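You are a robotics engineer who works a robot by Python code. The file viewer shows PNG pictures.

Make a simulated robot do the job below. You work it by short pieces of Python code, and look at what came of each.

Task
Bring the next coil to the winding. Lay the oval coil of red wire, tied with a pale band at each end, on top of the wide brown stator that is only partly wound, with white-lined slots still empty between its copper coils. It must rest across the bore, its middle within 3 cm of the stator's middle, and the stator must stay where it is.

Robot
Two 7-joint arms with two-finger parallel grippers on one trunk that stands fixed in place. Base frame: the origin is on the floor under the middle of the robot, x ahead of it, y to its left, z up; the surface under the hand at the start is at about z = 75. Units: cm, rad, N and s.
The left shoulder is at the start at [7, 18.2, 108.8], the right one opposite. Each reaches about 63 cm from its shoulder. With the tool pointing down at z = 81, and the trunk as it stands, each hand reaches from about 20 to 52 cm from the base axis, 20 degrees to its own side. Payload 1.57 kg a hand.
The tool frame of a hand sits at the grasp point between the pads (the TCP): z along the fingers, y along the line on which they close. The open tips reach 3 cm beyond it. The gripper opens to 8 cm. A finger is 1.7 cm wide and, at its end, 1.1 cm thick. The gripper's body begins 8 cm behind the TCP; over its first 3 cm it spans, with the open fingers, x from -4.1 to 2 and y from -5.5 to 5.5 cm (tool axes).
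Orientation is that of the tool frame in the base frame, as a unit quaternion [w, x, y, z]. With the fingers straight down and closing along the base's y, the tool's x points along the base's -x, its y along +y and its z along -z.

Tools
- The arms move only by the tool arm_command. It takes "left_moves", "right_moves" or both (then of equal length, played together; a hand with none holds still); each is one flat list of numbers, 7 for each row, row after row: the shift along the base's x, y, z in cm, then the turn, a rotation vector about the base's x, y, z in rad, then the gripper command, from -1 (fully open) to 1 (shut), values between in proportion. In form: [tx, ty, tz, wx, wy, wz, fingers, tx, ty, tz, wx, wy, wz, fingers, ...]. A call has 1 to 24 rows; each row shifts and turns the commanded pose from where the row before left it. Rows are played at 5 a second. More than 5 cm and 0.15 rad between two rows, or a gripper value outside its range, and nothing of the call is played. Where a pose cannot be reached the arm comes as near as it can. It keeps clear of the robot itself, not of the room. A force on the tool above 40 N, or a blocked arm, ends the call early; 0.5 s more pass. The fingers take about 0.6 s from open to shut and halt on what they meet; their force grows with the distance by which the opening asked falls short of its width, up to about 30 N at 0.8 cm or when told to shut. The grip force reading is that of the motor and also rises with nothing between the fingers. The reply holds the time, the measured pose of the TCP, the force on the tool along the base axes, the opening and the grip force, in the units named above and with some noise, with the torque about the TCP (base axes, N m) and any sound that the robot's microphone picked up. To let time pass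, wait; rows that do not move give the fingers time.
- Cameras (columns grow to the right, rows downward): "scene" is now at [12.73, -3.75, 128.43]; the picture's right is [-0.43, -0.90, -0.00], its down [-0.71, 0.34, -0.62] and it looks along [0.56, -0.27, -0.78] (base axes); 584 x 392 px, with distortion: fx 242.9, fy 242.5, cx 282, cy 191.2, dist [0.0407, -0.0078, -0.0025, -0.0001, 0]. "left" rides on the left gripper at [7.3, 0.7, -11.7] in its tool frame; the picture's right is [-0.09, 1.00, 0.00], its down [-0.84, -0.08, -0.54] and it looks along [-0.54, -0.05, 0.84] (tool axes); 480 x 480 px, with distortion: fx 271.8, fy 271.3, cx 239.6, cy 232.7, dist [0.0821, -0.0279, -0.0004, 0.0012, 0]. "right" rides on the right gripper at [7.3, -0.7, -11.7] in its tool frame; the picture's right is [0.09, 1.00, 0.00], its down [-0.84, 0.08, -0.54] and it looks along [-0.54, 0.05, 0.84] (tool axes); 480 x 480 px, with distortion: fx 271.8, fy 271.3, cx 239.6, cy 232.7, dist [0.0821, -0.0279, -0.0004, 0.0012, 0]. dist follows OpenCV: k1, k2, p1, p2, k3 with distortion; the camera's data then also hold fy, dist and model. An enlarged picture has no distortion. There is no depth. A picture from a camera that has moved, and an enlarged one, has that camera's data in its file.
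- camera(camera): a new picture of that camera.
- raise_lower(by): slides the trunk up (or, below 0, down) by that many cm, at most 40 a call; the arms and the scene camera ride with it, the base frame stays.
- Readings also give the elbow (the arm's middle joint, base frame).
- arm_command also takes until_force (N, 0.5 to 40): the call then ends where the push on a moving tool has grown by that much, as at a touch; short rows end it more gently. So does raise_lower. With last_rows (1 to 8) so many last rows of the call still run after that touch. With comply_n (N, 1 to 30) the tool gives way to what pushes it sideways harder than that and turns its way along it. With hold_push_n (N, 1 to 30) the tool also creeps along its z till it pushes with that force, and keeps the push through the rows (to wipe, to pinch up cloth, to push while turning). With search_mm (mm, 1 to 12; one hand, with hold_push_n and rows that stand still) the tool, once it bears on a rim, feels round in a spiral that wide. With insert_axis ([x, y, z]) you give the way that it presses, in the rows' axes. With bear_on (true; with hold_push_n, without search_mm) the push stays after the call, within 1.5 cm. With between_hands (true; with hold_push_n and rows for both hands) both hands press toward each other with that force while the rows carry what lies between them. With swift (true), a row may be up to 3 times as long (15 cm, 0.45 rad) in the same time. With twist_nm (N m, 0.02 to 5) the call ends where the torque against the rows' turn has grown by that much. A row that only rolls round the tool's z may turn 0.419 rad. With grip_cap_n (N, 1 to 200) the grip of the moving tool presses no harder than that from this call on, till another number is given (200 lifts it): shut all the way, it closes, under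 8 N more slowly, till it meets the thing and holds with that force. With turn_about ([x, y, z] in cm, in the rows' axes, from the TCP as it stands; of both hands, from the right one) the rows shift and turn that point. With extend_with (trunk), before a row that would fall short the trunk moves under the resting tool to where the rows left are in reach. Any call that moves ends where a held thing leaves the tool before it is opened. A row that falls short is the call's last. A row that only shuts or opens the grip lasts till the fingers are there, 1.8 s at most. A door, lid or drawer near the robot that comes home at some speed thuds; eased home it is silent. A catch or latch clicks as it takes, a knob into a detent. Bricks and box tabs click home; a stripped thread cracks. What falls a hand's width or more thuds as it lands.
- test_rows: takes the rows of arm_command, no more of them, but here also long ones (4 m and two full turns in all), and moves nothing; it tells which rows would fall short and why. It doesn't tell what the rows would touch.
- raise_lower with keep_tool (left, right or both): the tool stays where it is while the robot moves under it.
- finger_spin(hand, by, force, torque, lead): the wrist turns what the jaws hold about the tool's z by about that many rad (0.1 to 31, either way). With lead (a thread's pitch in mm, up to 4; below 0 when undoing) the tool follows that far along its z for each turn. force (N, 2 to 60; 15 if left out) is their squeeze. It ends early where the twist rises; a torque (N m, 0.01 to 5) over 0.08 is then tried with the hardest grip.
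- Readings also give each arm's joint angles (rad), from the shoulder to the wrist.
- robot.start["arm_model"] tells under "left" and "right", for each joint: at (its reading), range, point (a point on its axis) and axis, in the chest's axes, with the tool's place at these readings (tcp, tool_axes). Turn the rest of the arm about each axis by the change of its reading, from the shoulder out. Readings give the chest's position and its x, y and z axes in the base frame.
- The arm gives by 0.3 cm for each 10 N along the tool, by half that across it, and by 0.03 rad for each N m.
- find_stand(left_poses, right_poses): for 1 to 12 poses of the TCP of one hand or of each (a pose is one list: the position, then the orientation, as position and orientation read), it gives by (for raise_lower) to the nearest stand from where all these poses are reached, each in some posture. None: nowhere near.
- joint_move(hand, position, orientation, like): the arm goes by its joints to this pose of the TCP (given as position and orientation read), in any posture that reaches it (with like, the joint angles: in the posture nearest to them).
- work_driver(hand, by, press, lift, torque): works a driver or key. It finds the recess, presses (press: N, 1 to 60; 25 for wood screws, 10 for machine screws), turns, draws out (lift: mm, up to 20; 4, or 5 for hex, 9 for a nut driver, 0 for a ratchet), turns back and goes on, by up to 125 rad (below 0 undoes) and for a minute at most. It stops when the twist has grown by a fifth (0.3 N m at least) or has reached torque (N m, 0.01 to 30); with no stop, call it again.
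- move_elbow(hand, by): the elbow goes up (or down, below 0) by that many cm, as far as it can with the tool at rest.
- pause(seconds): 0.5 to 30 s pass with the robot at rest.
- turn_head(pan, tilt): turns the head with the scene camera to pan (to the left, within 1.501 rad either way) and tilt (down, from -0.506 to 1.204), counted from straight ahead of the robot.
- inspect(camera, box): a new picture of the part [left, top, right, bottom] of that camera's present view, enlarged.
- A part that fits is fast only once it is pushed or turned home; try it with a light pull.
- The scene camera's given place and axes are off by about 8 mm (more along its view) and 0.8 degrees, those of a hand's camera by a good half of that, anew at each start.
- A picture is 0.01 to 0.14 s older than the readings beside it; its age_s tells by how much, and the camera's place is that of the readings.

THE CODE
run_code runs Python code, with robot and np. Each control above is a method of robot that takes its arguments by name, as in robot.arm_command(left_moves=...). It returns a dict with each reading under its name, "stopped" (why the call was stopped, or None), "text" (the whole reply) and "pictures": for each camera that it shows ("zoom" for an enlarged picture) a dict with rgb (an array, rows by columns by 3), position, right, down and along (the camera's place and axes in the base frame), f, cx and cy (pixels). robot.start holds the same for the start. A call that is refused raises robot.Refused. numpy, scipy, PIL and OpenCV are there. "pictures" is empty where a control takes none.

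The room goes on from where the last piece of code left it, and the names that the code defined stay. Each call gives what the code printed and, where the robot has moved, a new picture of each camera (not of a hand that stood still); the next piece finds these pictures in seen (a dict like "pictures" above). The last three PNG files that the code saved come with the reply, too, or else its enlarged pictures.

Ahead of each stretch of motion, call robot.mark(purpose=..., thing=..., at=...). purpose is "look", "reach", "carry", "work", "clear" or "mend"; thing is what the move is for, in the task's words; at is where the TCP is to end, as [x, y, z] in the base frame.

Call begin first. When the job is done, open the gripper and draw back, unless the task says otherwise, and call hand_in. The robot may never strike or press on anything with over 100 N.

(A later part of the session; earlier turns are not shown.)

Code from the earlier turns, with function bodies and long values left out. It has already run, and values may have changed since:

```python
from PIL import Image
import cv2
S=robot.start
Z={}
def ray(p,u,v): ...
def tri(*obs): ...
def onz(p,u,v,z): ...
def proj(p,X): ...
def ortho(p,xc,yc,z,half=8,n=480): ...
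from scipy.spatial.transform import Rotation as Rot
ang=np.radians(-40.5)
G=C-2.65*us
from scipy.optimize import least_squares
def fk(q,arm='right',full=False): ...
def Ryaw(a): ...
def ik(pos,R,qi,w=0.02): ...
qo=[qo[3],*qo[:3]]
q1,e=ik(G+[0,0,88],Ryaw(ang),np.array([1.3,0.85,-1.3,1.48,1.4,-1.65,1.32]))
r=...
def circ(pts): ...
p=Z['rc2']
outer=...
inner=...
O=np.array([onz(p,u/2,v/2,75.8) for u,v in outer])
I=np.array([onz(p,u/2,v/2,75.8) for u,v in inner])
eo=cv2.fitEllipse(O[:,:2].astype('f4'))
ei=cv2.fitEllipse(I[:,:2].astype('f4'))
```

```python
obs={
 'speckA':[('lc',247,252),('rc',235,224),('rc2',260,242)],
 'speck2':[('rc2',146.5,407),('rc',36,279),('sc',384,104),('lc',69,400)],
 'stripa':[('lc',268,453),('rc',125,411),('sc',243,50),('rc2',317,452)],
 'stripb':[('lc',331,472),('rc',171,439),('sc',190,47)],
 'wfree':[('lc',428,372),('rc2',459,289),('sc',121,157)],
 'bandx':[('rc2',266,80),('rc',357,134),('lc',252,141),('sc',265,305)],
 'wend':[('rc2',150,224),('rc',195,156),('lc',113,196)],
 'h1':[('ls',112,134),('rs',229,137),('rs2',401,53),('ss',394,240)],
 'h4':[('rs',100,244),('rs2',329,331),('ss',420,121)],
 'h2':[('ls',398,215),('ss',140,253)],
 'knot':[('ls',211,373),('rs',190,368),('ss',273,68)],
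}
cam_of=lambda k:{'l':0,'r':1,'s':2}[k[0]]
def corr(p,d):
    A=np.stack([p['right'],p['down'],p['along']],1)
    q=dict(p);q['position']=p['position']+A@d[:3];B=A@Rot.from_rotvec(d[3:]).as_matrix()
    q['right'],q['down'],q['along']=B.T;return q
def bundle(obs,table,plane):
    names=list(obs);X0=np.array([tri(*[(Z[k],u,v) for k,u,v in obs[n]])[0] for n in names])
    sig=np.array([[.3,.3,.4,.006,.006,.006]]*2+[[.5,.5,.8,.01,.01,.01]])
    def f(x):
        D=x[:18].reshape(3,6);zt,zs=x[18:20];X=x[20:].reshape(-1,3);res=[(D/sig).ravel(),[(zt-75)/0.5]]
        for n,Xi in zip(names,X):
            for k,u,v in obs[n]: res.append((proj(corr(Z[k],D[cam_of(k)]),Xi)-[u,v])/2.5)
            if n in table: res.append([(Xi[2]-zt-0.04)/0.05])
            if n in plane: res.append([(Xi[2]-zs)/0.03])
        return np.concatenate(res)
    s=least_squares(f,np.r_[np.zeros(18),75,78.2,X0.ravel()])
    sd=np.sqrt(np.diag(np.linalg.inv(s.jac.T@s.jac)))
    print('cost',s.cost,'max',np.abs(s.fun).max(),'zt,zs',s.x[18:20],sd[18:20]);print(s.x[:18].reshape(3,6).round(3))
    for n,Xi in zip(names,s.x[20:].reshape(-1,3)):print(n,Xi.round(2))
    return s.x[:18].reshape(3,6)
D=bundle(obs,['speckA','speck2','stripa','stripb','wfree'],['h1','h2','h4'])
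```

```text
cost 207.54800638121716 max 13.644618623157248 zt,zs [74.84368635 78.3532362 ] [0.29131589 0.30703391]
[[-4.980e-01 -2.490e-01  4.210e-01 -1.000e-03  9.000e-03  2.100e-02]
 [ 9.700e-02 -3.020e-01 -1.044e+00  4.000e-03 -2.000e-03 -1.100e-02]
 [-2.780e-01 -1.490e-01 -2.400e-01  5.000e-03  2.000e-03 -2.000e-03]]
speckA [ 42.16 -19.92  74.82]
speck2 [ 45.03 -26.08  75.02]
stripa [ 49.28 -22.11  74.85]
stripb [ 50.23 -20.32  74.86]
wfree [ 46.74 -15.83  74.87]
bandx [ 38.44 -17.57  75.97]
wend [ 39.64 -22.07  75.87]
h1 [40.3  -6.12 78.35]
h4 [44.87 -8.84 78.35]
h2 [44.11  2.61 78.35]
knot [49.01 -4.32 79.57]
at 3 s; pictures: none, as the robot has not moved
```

```python
def resid(obs,D):
    for n in obs:
        cs=[(corr(Z[k],D[cam_of(k)]),u,v) for k,u,v in obs[n]]
        X=tri(*cs)[0];print(n,X,[(k,(proj(c,X)-[u,v]).round(0).tolist()) for (k,_,_),(c,u,v) in zip(obs[n],cs)])
resid(obs,D)
obs['speck2']=[('rc2',146.5,407),('rc',36,279),('lc',69,400)]
D=bundle(obs,['speckA','speck2','stripa','stripb','wfree'],['h1','h2','h4'])
resid(obs,D)
```

```text
speckA [ 42.28 -19.97  74.44] [('lc', [-0.0, 5.0]), ('rc', [-1.0, -3.0]), ('rc2', [1.0, -3.0])]
speck2 [ 44.67 -25.8   75.73] [('rc2', [-0.0, 10.0]), ('rc', [5.0, 12.0]), ('sc', [2.0, -11.0]), ('lc', [5.0, -34.0])]
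stripa [ 49.39 -22.16  74.68] [('lc', [-1.0, 9.0]), ('rc', [-0.0, -4.0]), ('sc', [-1.0, 2.0]), ('rc2', [-1.0, -2.0])]
stripb [ 50.34 -20.37  74.69] [('lc', [-1.0, 8.0]), ('rc', [0.0, -5.0]), ('sc', [-0.0, 3.0])]
wfree [ 46.81 -15.86  74.74] [('lc', [-1.0, 6.0]), ('rc2', [-3.0, -2.0]), ('sc', [-2.0, 3.0])]
bandx [ 38.44 -17.57  76.  ] [('rc2', [2.0, 0.0]), ('rc', [-1.0, -1.0]), ('lc', [-3.0, 3.0]), ('sc', [-2.0, 3.0])]
wend [ 39.64 -22.06  75.86] [('rc2', [1.0, -5.0]), ('rc', [-2.0, -1.0]), ('lc', [-0.0, 4.0])]
h1 [40.31 -6.13 78.35] [('ls', [-1.0, -3.0]), ('rs', [-0.0, 3.0]), ('rs2', [0.0, 2.0]), ('ss', [-0.0, 1.0])]
h4 [44.85 -8.86 78.39] [('rs', [0.0, 1.0]), ('rs2', [-1.0, -0.0]), ('ss', [0.0, 1.0])]
h2 [44.58  2.68 77.49] [('ls', [2.0, -2.0]), ('ss', [2.0, -3.0])]
knot [49.02 -4.31 79.57] [('ls', [1.0, 2.0]), ('rs', [1.0, -1.0]), ('ss', [1.0, -0.0])]
cost 191.92240989797622 max 12.551917767561964 zt,zs [74.88995968 78.4265195 ] [0.2913181  0.30712147]
[[-4.740e-01 -2.540e-01  4.520e-01 -1.000e-03  8.000e-03  2.100e-02]
 [ 1.020e-01 -2.800e-01 -1.149e+00  4.000e-03 -2.000e-03 -1.300e-02]
 [-8.300e-02 -4.600e-02  1.030e-01  5.000e-03 -1.000e-03  8.000e-03]]
speckA [ 42.15 -19.91  74.86]
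speck2 [ 45.08 -26.14  75.08]
stripa [ 49.24 -22.07  74.89]
stripb [ 50.17 -20.28  74.9 ]
wfree [ 46.7  -15.79  74.92]
bandx [ 38.43 -17.54  75.96]
wend [ 39.63 -22.06  75.89]
h1 [40.26 -6.1  78.43]
h4 [44.82 -8.82 78.43]
h2 [44.11  2.58 78.43]
knot [48.93 -4.32 79.67]
speckA [ 42.27 -19.95  74.47] [('lc', [0.0, 5.0]), ('rc', [-1.0, -3.0]), ('rc2', [1.0, -3.0])]
speck2 [ 44.7  -25.83  75.97] [('rc2', [-1.0, 14.0]), ('rc', [4.0, 16.0]), ('lc', [-0.0, -29.0])]
stripa [ 49.37 -22.12  74.67] [('lc', [1.0, 9.0]), ('rc', [0.0, -5.0]), ('sc', [-0.0, -1.0]), ('rc2', [-1.0, -4.0])]
stripb [ 50.29 -20.33  74.69] [('lc', [0.0, 7.0]), ('rc', [1.0, -7.0]), ('sc', [0.0, 1.0])]
wfree [ 46.78 -15.83  74.75] [('lc', [-0.0, 5.0]), ('rc2', [-3.0, -3.0]), ('sc', [-1.0, 1.0])]
bandx [ 38.43 -17.53  75.97] [('rc2', [3.0, -0.0]), ('rc', [-1.0, -1.0]), ('lc', [-1.0, 2.0]), ('sc', [0.0, 1.0])]
wend [ 39.63 -22.05  75.88] [('rc2', [1.0, -5.0]), ('rc', [-2.0, -1.0]), ('lc', [-0.0, 4.0])]
h1 [40.27 -6.11 78.42] [('ls', [-1.0, -3.0]), ('rs', [-0.0, 3.0]), ('rs2', [-0.0, 2.0]), ('ss', [0.0, 1.0])]
h4 [44.8  -8.83 78.44] [('rs', [0.0, 1.0]), ('rs2', [-1.0, -1.0]), ('ss', [-0.0, 0.0])]
h2 [44.37  2.63 77.94] [('ls', [2.0, -2.0]), ('ss', [1.0, -2.0])]
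knot [48.94 -4.32 79.67] [('ls', [1.0, 2.0]), ('rs', [0.0, -1.0]), ('ss', [1.0, 0.0])]
at 3 s; pictures: none, as the robot has not moved
```

```python
obs['speck2']=[('rc2',146.5,407),('rc',36,279),('sc',384,104)]
D=bundle(obs,['speckA','speck2','stripa','stripb','wfree'],['h1','h2','h4'])
resid(obs,D)
p=corr(Z['rc2'],D[1])
O=np.array([onz(p,u/2,v/2,75.8) for u,v in outer]);I=np.array([onz(p,u/2,v/2,75.8) for u,v in inner])
eo=cv2.fitEllipse(O[:,:2].astype('f4'));ei=cv2.fitEllipse(I[:,:2].astype('f4'));print(eo,ei)
print('stator L',circ([onz(corr(Z['ls'],D[0]),u,v,78.3) for u,v in[(112,134),(398,215),(244,398)]]))
print('stator R',circ([onz(corr(Z['rs'],D[1]),u,v,78.3) for u,v in[(75,290),(100,222),(200,138),(300,108),(400,127),(443,195),(150,392),(230,398),(85,340)]]))
Z['tips']=robot.inspect(camera='right',box=[140,130,340,330])['pictures']['zoom']
tcp=np.array(r['right_position']);o=r['right_orientation'];Rt=Rot.from_quat([*o[1:],o[0]]).as_matrix()
for d in (np.zeros(6),D[1]):
    print([proj(corr(Z['tips'],d),tcp+Rt@[x,y,3]).round(0) for x in(.5,-.5) for y in(-4,4)])
```

```text
cost 6.209931573327692 max 1.4627777462318576 zt,zs [74.65598714 78.04013551] [0.29193368 0.30811871]
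[[-0.082 -0.161  0.111  0.001  0.     0.003]
 [ 0.038 -0.199 -0.585  0.008 -0.003 -0.003]
 [-0.034 -0.303 -0.246  0.004  0.     0.002]]
speckA [ 42.33 -20.16  74.7 ]
speck2 [ 44.81 -25.99  74.7 ]
stripa [ 49.47 -22.34  74.7 ]
stripb [ 50.49 -20.56  74.69]
wfree [ 46.97 -16.06  74.69]
bandx [ 38.54 -17.76  76.12]
wend [ 39.69 -22.21  76.23]
h1 [40.58 -6.27 78.04]
h4 [45.15 -9.03 78.04]
h2 [44.31  2.63 78.04]
knot [49.47 -4.38 79.11]
speckA [ 42.34 -20.16  74.68] [('lc', [0.0, 0.0]), ('rc', [-0.0, 0.0]), ('rc2', [-0.0, 0.0])]
speck2 [ 44.81 -25.99  74.7 ] [('rc2', [0.0, 1.0]), ('rc', [0.0, 0.0]), ('sc', [1.0, 1.0])]
stripa [ 49.46 -22.34  74.71] [('lc', [0.0, -1.0]), ('rc', [0.0, -1.0]), ('sc', [0.0, -0.0]), ('rc2', [1.0, 1.0])]
stripb [ 50.51 -20.57  74.66] [('lc', [0.0, 1.0]), ('rc', [0.0, -0.0]), ('sc', [0.0, -0.0])]
wfree [ 46.98 -16.07  74.67] [('lc', [-1.0, 1.0]), ('rc2', [-0.0, 0.0]), ('sc', [-1.0, 1.0])]
bandx [ 38.54 -17.76  76.11] [('rc2', [0.0, 0.0]), ('rc', [-0.0, -1.0]), ('lc', [1.0, -1.0]), ('sc', [-0.0, -2.0])]
wend [ 39.69 -22.21  76.21] [('rc2', [-2.0, -1.0]), ('rc', [-0.0, 2.0]), ('lc', [1.0, -1.0])]
h1 [40.58 -6.27 78.05] [('ls', [-0.0, -0.0]), ('rs', [-1.0, 0.0]), ('rs2', [1.0, -0.0]), ('ss', [0.0, 0.0])]
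h4 [45.14 -9.02 78.07] [('rs', [-1.0, 0.0]), ('rs2', [2.0, -1.0]), ('ss', [0.0, 0.0])]
h2 [44.56  2.67 77.6 ] [('ls', [0.0, 0.0]), ('ss', [-0.0, -0.0])]
knot [49.47 -4.38 79.11] [('ls', [-0.0, 1.0]), ('rs', [0.0, -1.0]), ('ss', [-0.0, 0.0])]
((42.08341979980469, -20.791215896606445), (6.983510494232178, 11.024595260620117), 47.2221565246582) ((42.02375411987305, -20.743675231933594), (3.4498932361602783, 7.381870269775391), 46.509395599365234)
stator L (array([45.41, -3.06,  5.83]), np.float64(0.0))
stator R (array([45.35, -3.32,  6.26]), np.float64(0.08))
[array([ 71., 139.]), array([399., 167.]), array([ 73., 176.]), array([391., 202.])]
[array([ 78., 156.]), array([395., 183.]), array([ 80., 191.]), array([386., 217.])]
at 3 s; pictures: 019_zoom.png
```

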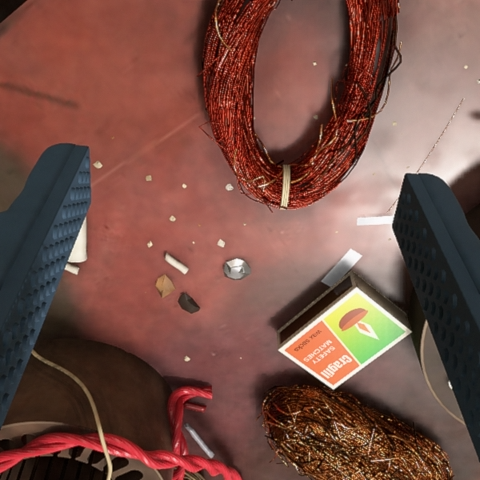

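```python
def bundle2(obs,table,plane):
    names=list(obs);X0=np.array([tri(*[(Z[k],u,v) for k,u,v in obs[n]])[0] for n in names])
    sig=np.array([[.3,.3,.4,.006,.006,.006]]*2+[[.5,.5,.8,.01,.01,.01]])
    lt=np.array(S['left_position']);o=S['left_orientation'];Rl=Rot.from_quat([*o[1:],o[0]]).as_matrix()
    def f(x):
        D=x[:18].reshape(3,6);zt,zs,tx,tz=x[18:22];X=x[22:].reshape(-1,3);res=[(D/sig).ravel(),[(zt-75)/0.5,(tx-.7)/.2,(tz-2.95)/.1]]
        for y,uv in((-4.015,(89,148)),(4.015,(405,174))):
            res.append((proj(corr(Z['tips'],D[1]),tcp+Rt@[tx,y,tz])-uv)/3)
        res.append((proj(corr(Z['ls'],D[0]),lt+Rl@[tx,-4.0,tz])-(97,209))/5)
        for n,Xi in zip(names,X):
            for k,u,v in obs[n]: res.append((proj(corr(Z[k],D[cam_of(k)]),Xi)-[u,v])/2.5)
            if n in table: res.append([(Xi[2]-zt-0.04)/0.05])
            if n in plane: res.append([(Xi[2]-zs)/0.03])
        return np.concatenate(res)
    s=least_squares(f,np.r_[np.zeros(18),75,78.2,.7,3,X0.ravel()])
    sd=np.sqrt(np.diag(np.linalg.inv(s.jac.T@s.jac)))
    print('cost',s.cost,'max',np.abs(s.fun).max(),'zt,zs,tx,tz',s.x[18:22],sd[18:22]);print(s.x[:18].reshape(3,6).round(3))
    return s.x[:18].reshape(3,6),s.x[18],s.x[19]
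D,zt,zs=bundle2(obs,['speckA','speck2','stripa','stripb','wfree'],['h1','h2','h4'])
p=corr(Z['rc2'],D[1])
O=np.array([onz(p,u/2,v/2,zt+.75) for u,v in outer]);I=np.array([onz(p,u/2,v/2,zt+.75) for u,v in inner])
eo=cv2.fitEllipse(O[:,:2].astype('f4'));ei=cv2.fitEllipse(I[:,:2].astype('f4'));print(eo,ei)
print('stator L',circ([onz(corr(Z['ls'],D[0]),u,v,zs) for u,v in[(112,134),(398,215),(244,398)]]))
print('stator R',circ([onz(corr(Z['rs'],D[1]),u,v,zs) for u,v in[(75,290),(100,222),(200,138),(300,108),(400,127),(443,195),(150,392),(230,398),(85,340)]]))
```

```text
cost 8.47172414475108 max 2.073570469825956 zt,zs,tx,tz [74.77611047 78.193555    0.70257417  2.97306417] [0.2092411  0.21491279 0.10536325 0.09469754]
[[-0.187 -0.163  0.005  0.002 -0.     0.003]
 [-0.246 -0.073 -0.669  0.012  0.001 -0.003]
 [ 0.037 -0.327 -0.316  0.004  0.001  0.002]]
((42.06756591796875, -20.9337215423584), (7.09883975982666, 11.185415267944336), 47.3380126953125) ((42.00840377807617, -20.888803482055664), (3.5070340633392334, 7.4895195960998535), 46.622596740722656)
stator L (array([45.4 , -3.2 ,  5.86]), np.float64(0.0))
stator R (array([45.37, -3.21,  6.3 ]), np.float64(0.07))
at 3 s; pictures: none, as the robot has not moved
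```

```python
def yaw_of(o):
    R=Rot.from_quat([*o[1:],o[0]]).as_matrix();return np.arctan2(R[1,1],R[0,1])-np.pi/2
ang2=np.radians(-43);ul=np.array([np.cos(ang2),np.sin(ang2),0]); us=np.array([-np.sin(ang2),np.cos(ang2),0])
C=np.array([42.04,-20.91,0]);ST=np.array([45.4,-3.2,0]);G=C-2.65*us;P=ST-2.65*us
cmd=np.array([40.68,-22.615,88.0])
d=G+[0,0,80.3]-cmd;dy=ang2-ang
w=[.14,.26,.27,.22,.11];wxy=[.3,.35,.25,.1,0];g=[-.6,-.25,0,0,0]
rows=[];lrows=[]
for a,b,c in zip(w,wxy,g):
    rows+=[d[0]*b,d[1]*b,d[2]*a,0,0,dy*b,c];lrows+=[-1.5*a,14*a,1*a,0,0,0,-1]
rows=[float(x) for x in rows]
rest=[0,0,-2.25,0,0,0,0, 0,0,7,0,0,0,1, *(P-G),0,0,0,1, 0,0,-2.8,0,0,0,1, 0,0,9,0,0,0,0]
t=robot.test_rows(right_moves=rows+[float(x) for x in rest],left_moves=lrows+[0,0,0,0,0,0,-1]*5)['text'];print(t)
if 'short' not in t.split('\n')[0] or 'no row' in t.lower():
    robot.mark(purpose='reach',thing='oval coil of red wire',at=[float(G[0]),float(G[1]),78.05])
    r=robot.arm_command(right_moves=rows,left_moves=lrows);print(r['text'])
```

```text
every row is in reach
time: 5.2
left_position: [34.85, 15.42, 97.81]
left_orientation: [-0.001, 0.0, 1.0, 0.0]
left_contact_force: [-0.3, -0.6, 0.1]
left_ft_torque: [0.0, 0.0, 0.01]
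left_opening: 8.01
left_finger_force: 0.1
left_joint angles: [1.854, 0.763, -1.471, 1.805, 1.843, -1.806, 1.086]
left_elbow: [23.61, 31.69, 113.74]
right_position: [40.24, -22.77, 80.31]
right_orientation: [-0.002, 0.366, 0.931, 0.0]
right_contact_force: [-0.6, -0.1, 1.0]
right_ft_torque: [0.0, -0.02, -0.01]
right_opening: 3.96
right_finger_force: 0.0
right_joint angles: [1.161, 0.819, -1.264, 1.473, 1.297, -1.543, 1.363]
right_elbow: [22.18, -32.84, 102.66]
left joints allow a turn about the tool's z of: [4.014, -1.92]
right joints allow a turn about the tool's z of: [1.745, -4.363]
trunk travel left (down, up): [-72.5, 21.5]
chest position: [0.27, -0.05, 108.62]
chest axes: [[1.0, 0.0, -0.0029], [0.0, 1.0, 0.0003], [0.0029, -0.0003, 1.0]]
head pan, tilt: [-0.447, 0.899]
at 5 s; pictures: scene, right, left
```

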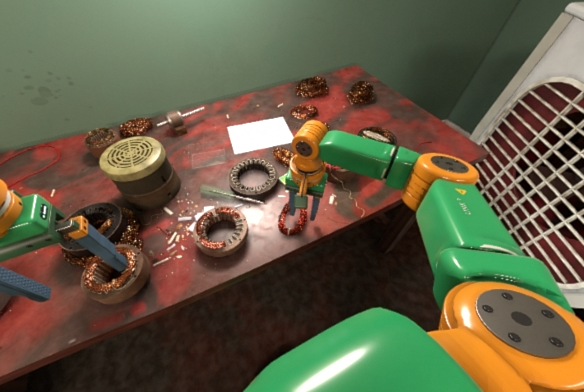

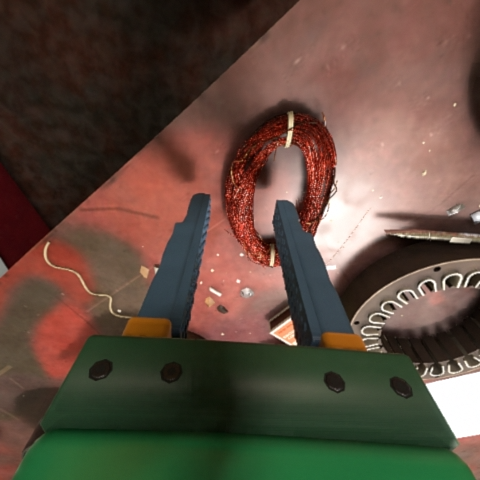

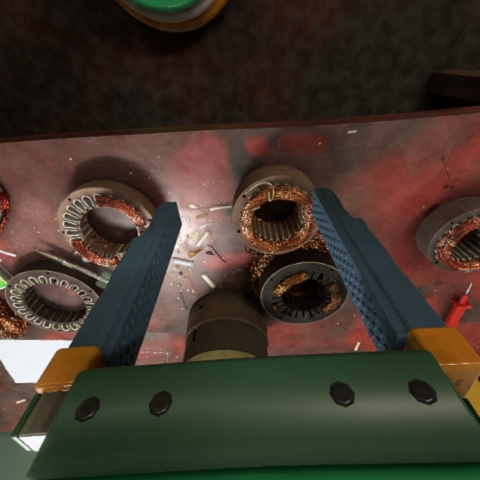

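```python
Z['far']=robot.inspect(camera='left',box=[380,180,480,280])['pictures']['zoom']
Z['rc3']=robot.inspect(camera='right',box=[170,100,350,280])['pictures']['zoom']
Z['ls2']=robot.inspect(camera='left',box=[45,165,165,285])['pictures']['zoom']
Z['ss2']=robot.inspect(camera='scene',box=[180,200,265,265])['pictures']['zoom']
im=Z['rc3']['rgb'].copy();p=corr(Z['rc3'],D[1]);tp=np.array(r['right_position'])
for s in(-2,0,2):
    a=proj(p,np.r_[tp[:2],75.55]+s*us+.85*ul);b=proj(p,np.r_[tp[:2],75.55]+s*us-.85*ul)
    cv2.line(im,tuple(int(x) for x in a),tuple(int(x) for x in b),(0,255,0),2)
Image.fromarray(np.hstack([im,Z['far']['rgb'],Z['ls2']['rgb']])).save('a.png')
Image.fromarray(Z['ss2']['rgb']).save('b.png')
```

```text
at 5 s; pictures: a.png, b.png
```

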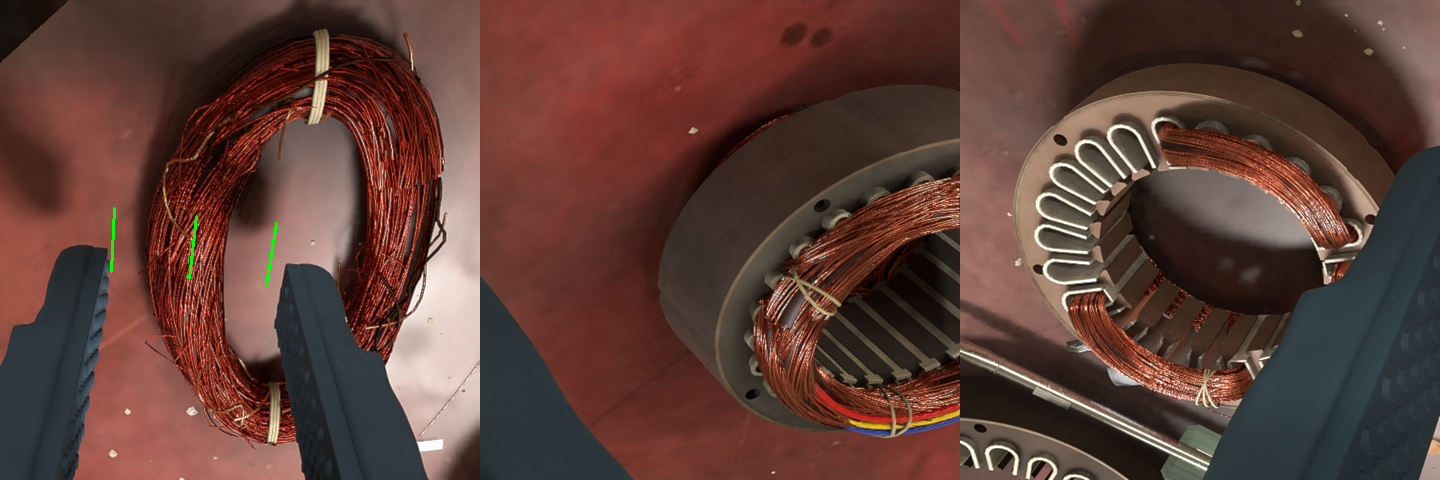

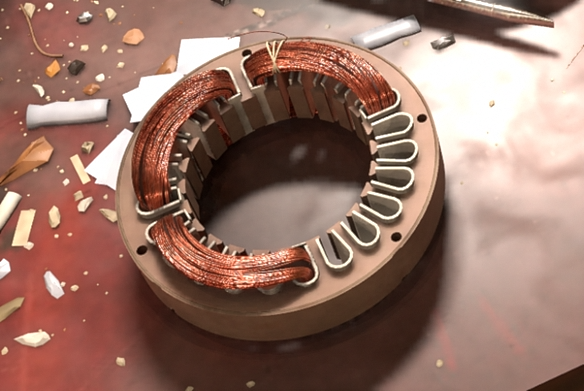

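```python
robot.mark(purpose='reach',thing='oval coil of red wire',at=[float(G[0]),float(G[1]),78.05])
r=robot.arm_command(right_moves=[0,0,-1.3,0,0,0,0, 0,0,-0.95,0,0,0,0],until_force=5);print(r['stopped'],r['right_position'],r['right_contact_force'])
if r['stopped'] is None:
    r=robot.arm_command(right_moves=[0,0,0,0,0,0,1],grip_cap_n=25);print(r['text'])
```

```text
None [40.31, -22.85, 78.07] [-0.5, -0.6, 0.7]
time: 7.5
left_position: [34.86, 15.44, 97.8]
left_orientation: [-0.001, 0.0, 1.0, 0.0]
left_contact_force: [0.5, -0.1, -0.4]
left_mean force: [-0.11, -0.02, 0.01]
left_ft_torque: [0.01, 0.02, 0.04]
left_opening: 8.01
left_finger_force: 0.0
left_joint angles: [1.854, 0.763, -1.471, 1.803, 1.843, -1.806, 1.086]
left_elbow: [23.61, 31.69, 113.74]
right_position: [40.21, -22.81, 77.88]
right_orientation: [0.0, 0.366, 0.931, 0.0]
right_contact_force: [0.2, 1.1, 2.3]
right_mean force: [-0.17, 0.08, 0.75]
right_ft_torque: [-0.02, -0.14, 0.03]
right_opening: 1.87
right_finger_force: 24.1
right_joint angles: [1.105, 0.803, -1.279, 1.443, 1.258, -1.477, 1.356]
right_elbow: [22.34, -32.42, 101.67]
right joints allow a turn about the tool's z of: [1.745, -4.363]
trunk travel left (down, up): [-72.5, 21.5]
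chest position: [0.26, -0.03, 108.62]
chest axes: [[1.0, 0.0, -0.0028], [0.0, 1.0, 0.0001], [0.0028, -0.0001, 1.0]]
head pan, tilt: [-0.447, 0.899]
at 8 s; pictures: scene, right
```

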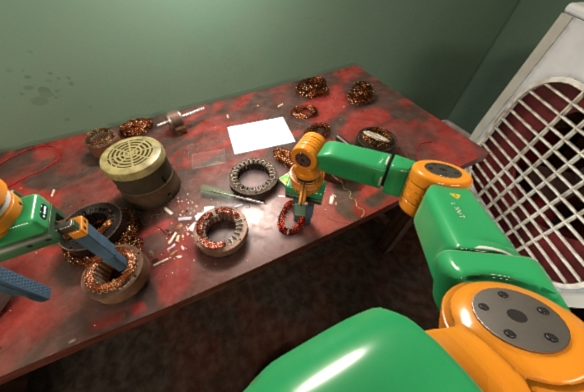

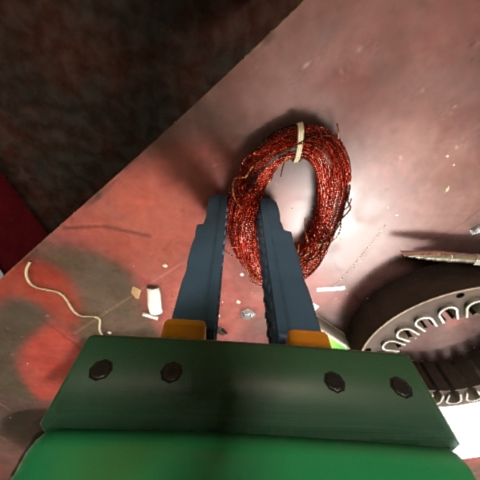

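```python
Z['held0']=robot.inspect(camera='right',box=[190,100,390,300])['pictures']['zoom']
dv=P-G;print(dv)
robot.mark(purpose='carry',thing='oval coil of red wire',at=[float(P[0]),float(P[1]),82.4])
rows=[]
for f,z in[(0,1.3),(.03,2.8),(.08,2.3),(.07,.9)]: rows+=[float(dv[0]*f),float(dv[1]*f),z,0,0,0,1]
r=robot.arm_command(right_moves=rows);print(r['stopped'],r['right_position'],r['right_contact_force'],r['right_ft_torque'],r['right_opening'])
Z['held1']=robot.inspect(camera='right',box=[190,100,390,300])['pictures']['zoom']
Image.fromarray(np.hstack([Z['held0']['rgb'],Z['held1']['rgb']])).save('a.png')
```

```text
[ 3.36 17.71  0.  ]
None [40.93, -19.69, 85.4] [-0.4, -0.2, -1.5] [-0.02, -0.02, -0.03] 1.86
at 9 s; pictures: scene, right, a.png
```

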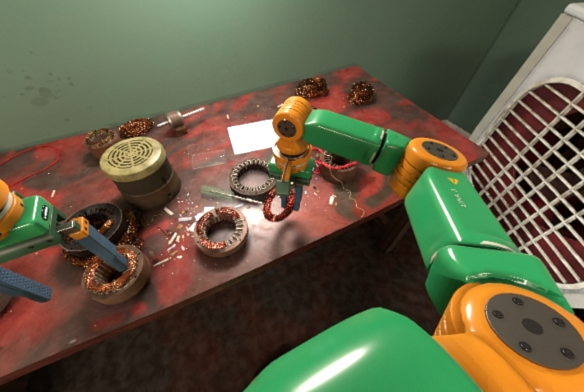

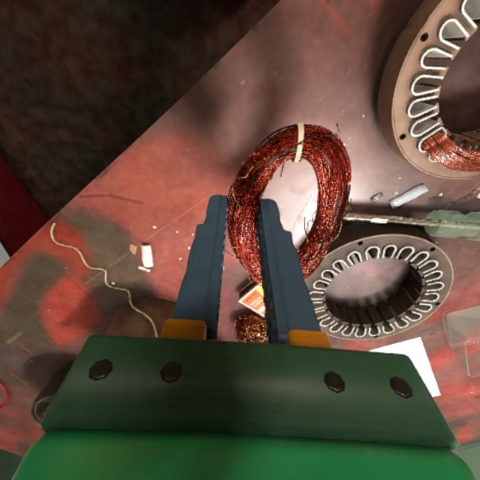

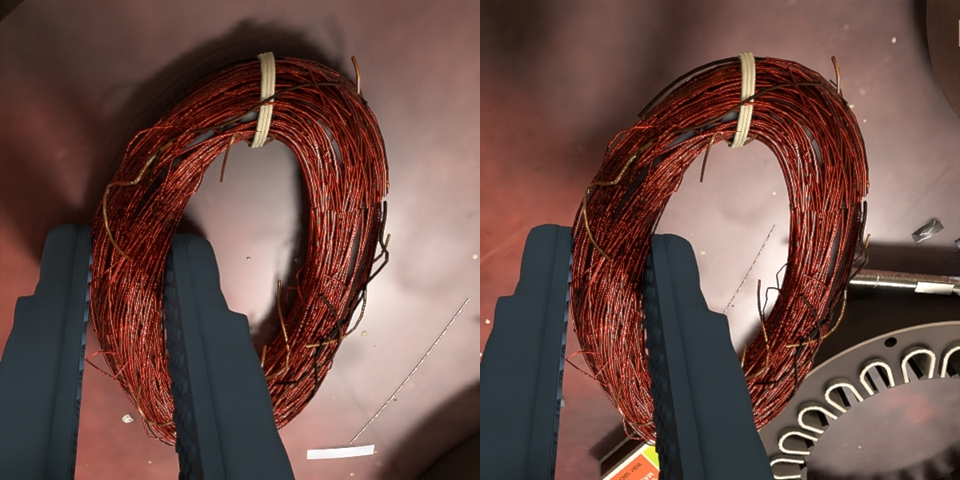

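```python
rows=[]
for f,z in[(.14,.2),(.24,0),(.24,-.2),(.15,-.6),(.05,-.8)]: rows+=[float(dv[0]*f),float(dv[1]*f),z,0,0,0,1]
r=robot.arm_command(right_moves=rows);print(r['stopped'],r['right_position'],r['right_orientation'],r['right_contact_force'],r['right_ft_torque'],r['right_opening'])
Z['ov_r']=robot.inspect(camera='right',box=[170,70,410,310])['pictures']['zoom']
Z['ov_l']=robot.inspect(camera='left',box=[45,165,165,285])['pictures']['zoom']
Z['ov_s']=robot.inspect(camera='scene',box=[180,195,265,265])['pictures']['zoom']
```

```text
None [43.67, -4.94, 84.2] [-0.001, 0.366, 0.931, 0.0] [-0.3, -0.3, -1.6] [-0.04, 0.02, 0.0] 1.86
at 11 s; pictures: scene, right, 035_zoom.png, 036_zoom.png, 037_zoom.png
```

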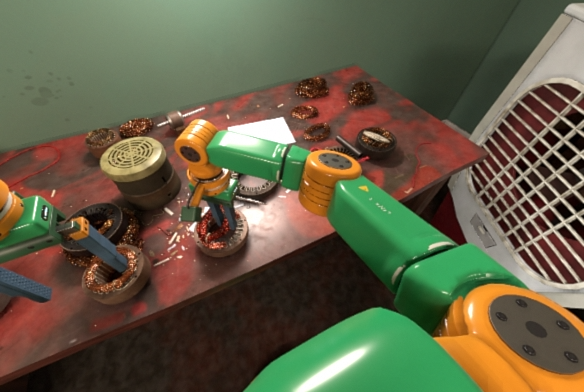

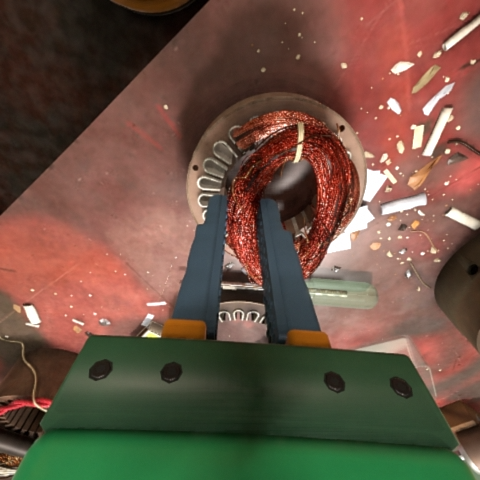

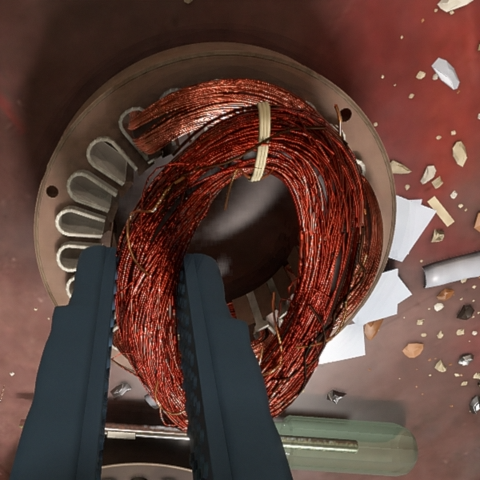

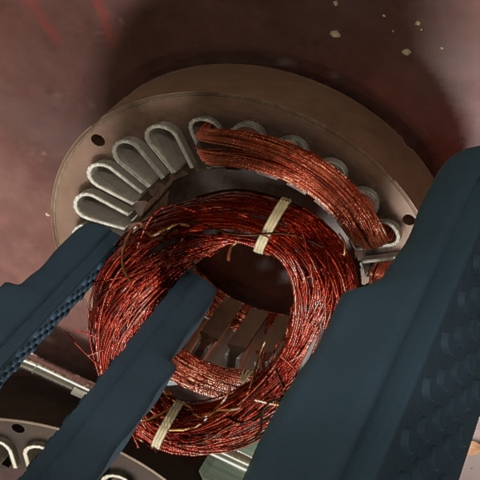

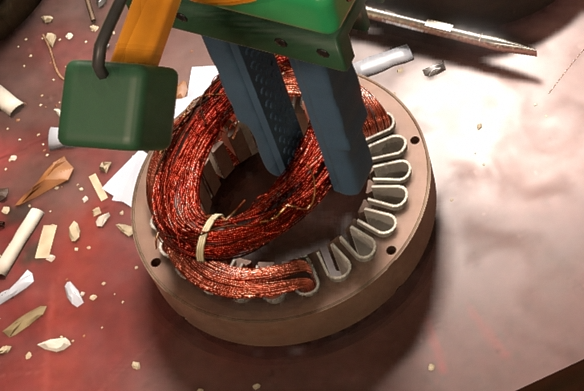

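```python
cR,cL,cS=corr(Z['ov_r'],D[1]),corr(Z['ov_l'],D[0]),corr(Z['ov_s'],D[2])
print('h1',tri((cR,52,191),(cL,97,141),(cS,390,251)))
print('h2',tri((cR,346,114),(cL,409,219),(cS,155,262)))
b1=tri((cR,264,143),(cL,271,229),(cS,205,237));print('near band',b1)
print('far band',onz(cL,165,428,b1[0][2]))
print('stator',circ([onz(cR,u,v,zs) for u,v in[(37,200),(60,140),(130,78),(230,55),(320,78),(375,130),(396,200),(385,262),(45,280)]]))
tp=np.array(r['right_position']);print('coil mid by grip',tp+2.65*us)
```

```text
h1 (array([40.55, -6.38, 78.05]), [0.05, 0.02, 0.05])
h2 (array([44.39,  2.58, 77.83]), [0.06, 0.01, 0.05])
near band (array([4.235e+01, 5.000e-02, 8.154e+01]), [0.06, 0.02, 0.07])
far band [49.45652028 -6.0575567  81.54      ]
stator (array([45.55, -3.24,  6.29]), np.float64(0.08))
coil mid by grip [45.47729565 -3.00191269 84.2       ]
at 11 s; pictures: none, as the robot has not moved
```

```python
robot.mark(purpose='carry',thing='oval coil of red wire',at=[43.5,-5.15,82.4])
rows=[-.12,-.15,-.6,0,0,0,1, 0,0,-.45,0,0,0,1]+[0,0,-.25,0,0,0,1]*7
r=robot.arm_command(right_moves=rows,until_force=2.0);print(r['stopped'],r['right_position'],r['right_orientation'],r['right_contact_force'],r['right_ft_torque'],r['right_opening'])
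Z['pl_r']=robot.inspect(camera='right',box=[170,70,410,310])['pictures']['zoom']
Z['pl_l']=robot.inspect(camera='left',box=[45,165,165,285])['pictures']['zoom']
Z['pl_s']=robot.inspect(camera='scene',box=[180,195,265,265])['pictures']['zoom']
```

```text
stopped in row 5 (right hand): the force on the tool changed by as much as was asked; the commanded pose now lies on the row's line, as far along as the tool got [43.56, -5.1, 82.73] [-0.001, 0.366, 0.931, 0.0] [-0.3, 0.4, -0.9] [-0.04, 0.03, -0.01] 1.86
at 13 s; pictures: scene, right, 040_zoom.png, 041_zoom.png, 042_zoom.png
```

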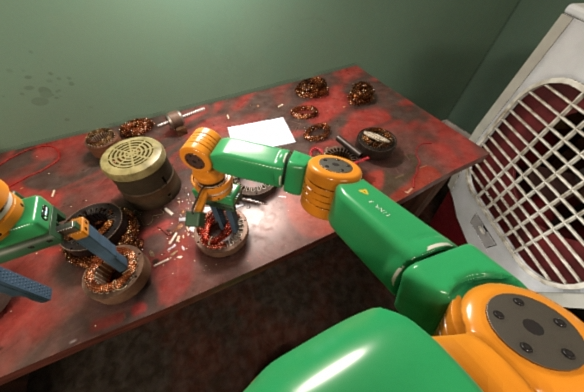

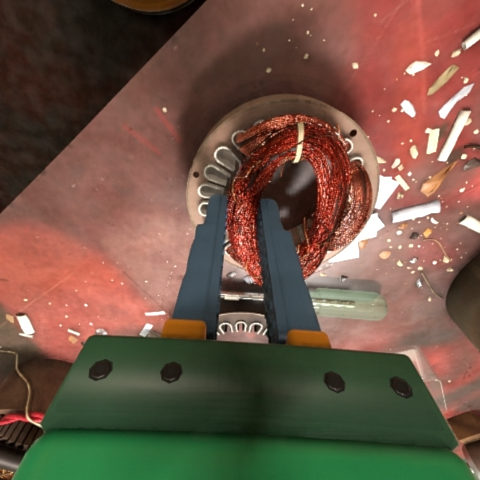

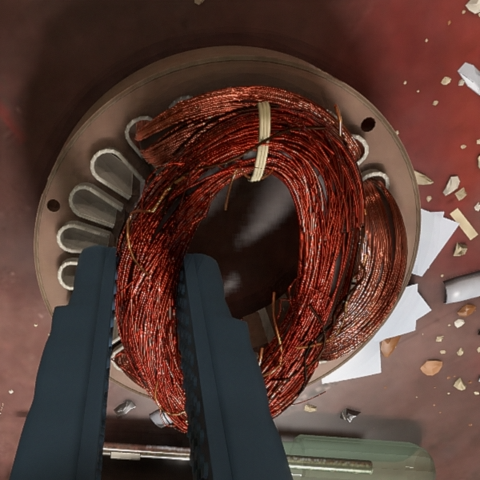

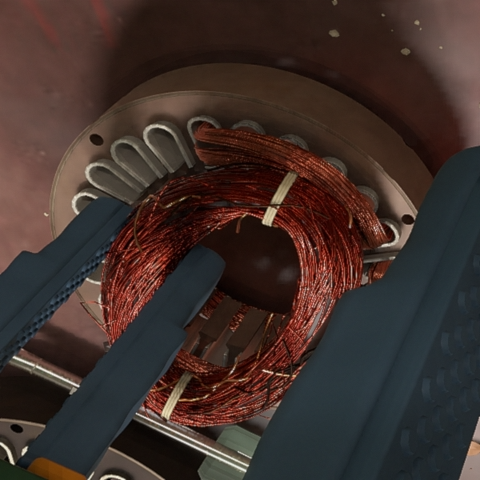

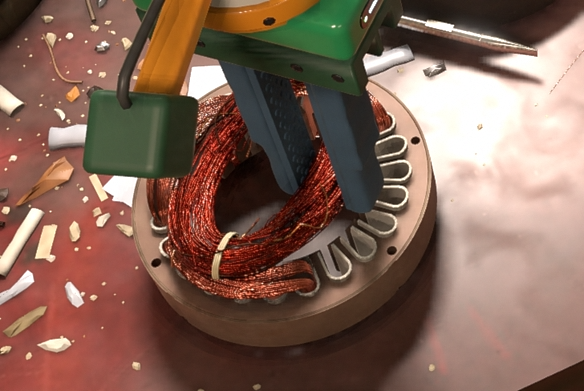

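```python
r=robot.pause(seconds=0.6);print(r['right_position'],r.get('right_mean force'),r['right_contact_force'],r['right_ft_torque'])
```

```text
[43.53, -5.1, 82.75] [-0.26, -0.26, -1.2] [-0.2, -1.0, -1.5] [-0.02, 0.01, 0.02]
at 13 s; pictures: scene
```

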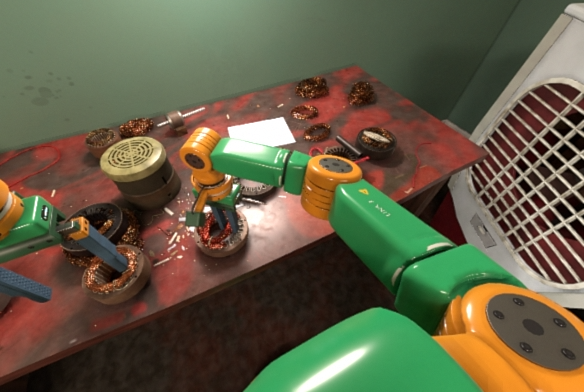

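```python
r=robot.arm_command(right_moves=[0,0,-.1,0,0,0,1, 0,0,-.1,0,0,0,1, 0,0,0,0,0,0,1, 0,0,0,0,0,0,1],until_force=6)
print(r['stopped'],r['right_position'],r.get('right_mean force'),r['right_contact_force'],r['right_ft_torque'])
```

```text
None [43.56, -5.17, 82.7] [-0.12, -0.27, 0.76] [0.8, -0.8, 0.4] [0.02, 0.02, 0.0]
at 14 s; pictures: scene
```

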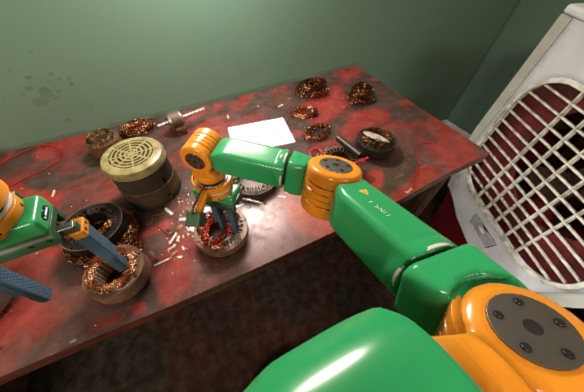

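```python
rows=[0,0,0,0,0,0,.1, 0,0,1.5,0,0,0,.1, 0,0,2.8,0,0,0,.1, -.7,-1.5,3.0,0,0,0,-.2, -1.5,-3.5,2.2,0,0,0,-.6, -1.5,-3.8,1.0,0,0,0,-1, -.8,-2.2,.3,0,0,0,-1]
t=robot.test_rows(right_moves=rows)['text'];print(t)
if t.startswith('every row'):
    robot.mark(purpose='clear',thing='oval coil of red wire',at=[39.05,-16.15,93.5])
    r=robot.arm_command(right_moves=rows);print(r['text'])
    Z['e_l']=robot.inspect(camera='left',box=[45,165,165,285])['pictures']['zoom']
    Z['e_s']=robot.inspect(camera='scene',box=[180,200,265,265])['pictures']['zoom']
    Z['e_r']=robot.inspect(camera='right',box=[260,30,440,210])['pictures']['zoom']
```

```text
every row is in reach
time: 16.2
left_position: [34.93, 15.51, 97.75]
left_orientation: [-0.002, 0.0, 1.0, 0.0]
left_contact_force: [-1.5, 0.5, -0.4]
left_ft_torque: [0.01, -0.01, 0.02]
left_opening: 8.01
left_finger_force: 0.0
left_joint angles: [1.84, 0.768, -1.478, 1.815, 1.831, -1.792, 1.087]
left_elbow: [23.4, 31.62, 113.65]
right_position: [38.97, -16.3, 93.27]
right_orientation: [0.001, 0.365, 0.931, 0.002]
right_contact_force: [-0.7, 0.6, -0.1]
right_ft_torque: [-0.02, 0.04, 0.0]
right_opening: 8.02
right_finger_force: 0.1
right_joint angles: [1.543, 0.696, -1.292, 1.628, 1.56, -1.827, 1.676]
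right_elbow: [25.35, -30.43, 109.47]
right joints allow a turn about the tool's z of: [1.222, -4.538]
trunk travel left (down, up): [-72.5, 21.5]
chest position: [0.23, 0.02, 109.14]
chest axes: [[1.0, 0.0, -0.003], [0.0, 1.0, 0.0001], [0.003, -0.0001, 1.0]]
head pan, tilt: [-0.447, 0.899]
at 16 s; pictures: scene, right, 050_zoom.png, 051_zoom.png, 052_zoom.png
```

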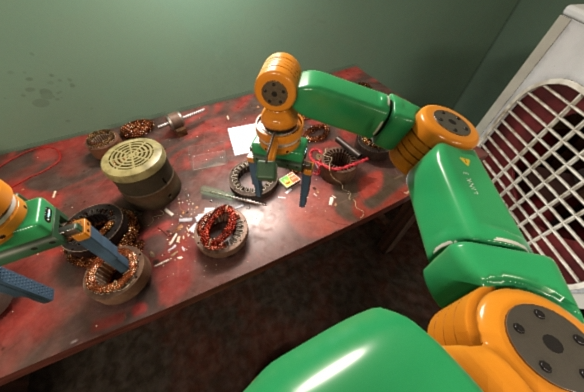

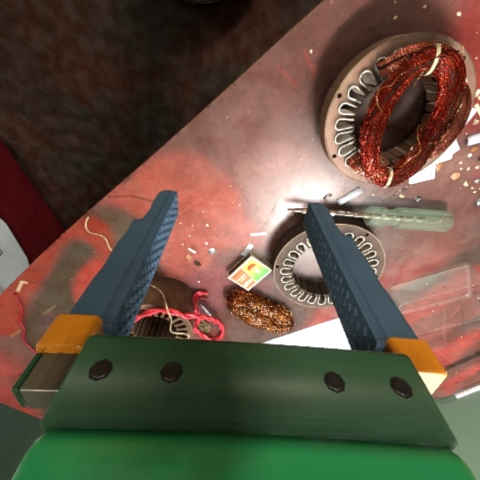

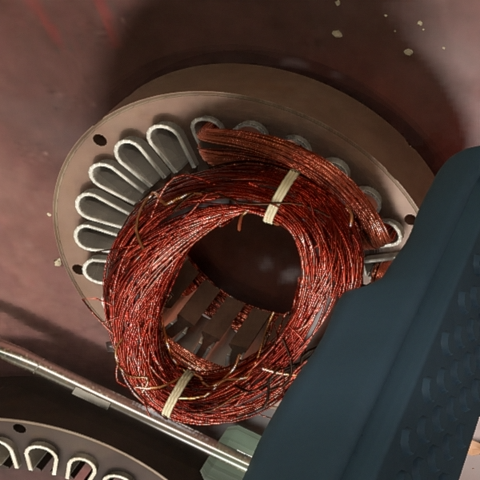

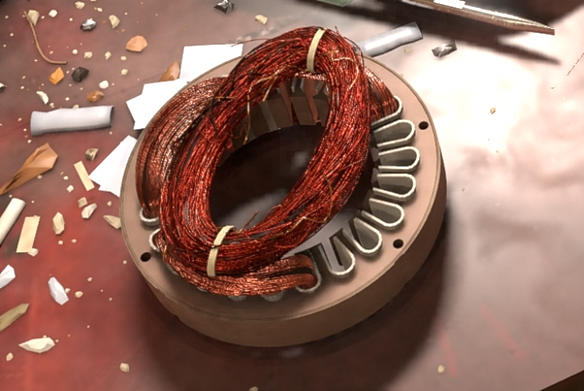

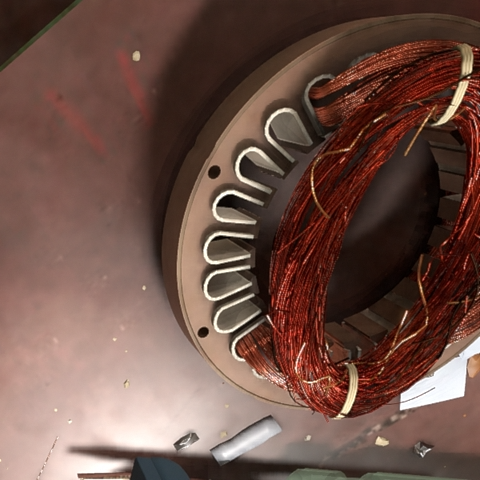

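```python
cR,cL,cS=corr(Z['e_r'],D[1]),corr(Z['e_l'],D[0]),corr(Z['e_s'],D[2])
print('h1',tri((cR,214,172),(cL,100,140),(cS,398,244)),'h4',tri((cR,203,331),(cL,77,269),(cS,423,125)))
a=tri((cR,463,88),(cL,278,199),(cS,217,248));b=tri((cR,353,390),(cL,174,397),(cS,313,48));print(a,b)
m=(a[0]+b[0])/2;print('mid',m,'off',np.linalg.norm(m[:2]-[45.45,-3.22]))
```

```text
h1 (array([40.45, -6.38, 78.2 ]), [0.15, 0.15, 0.01]) h4 (array([44.98, -9.1 , 78.26]), [0.16, 0.13, 0.03])
(array([41.97, -0.22, 80.53]), [0.02, 0.03, 0.05]) (array([48.88, -6.13, 80.64]), [0.07, 0.1, 0.04])
mid [45.425 -3.175 80.585] off 0.05147815070493809
at 16 s; pictures: none, as the robot has not moved
```

Request:
hand_in()

```text
Handed in.
```

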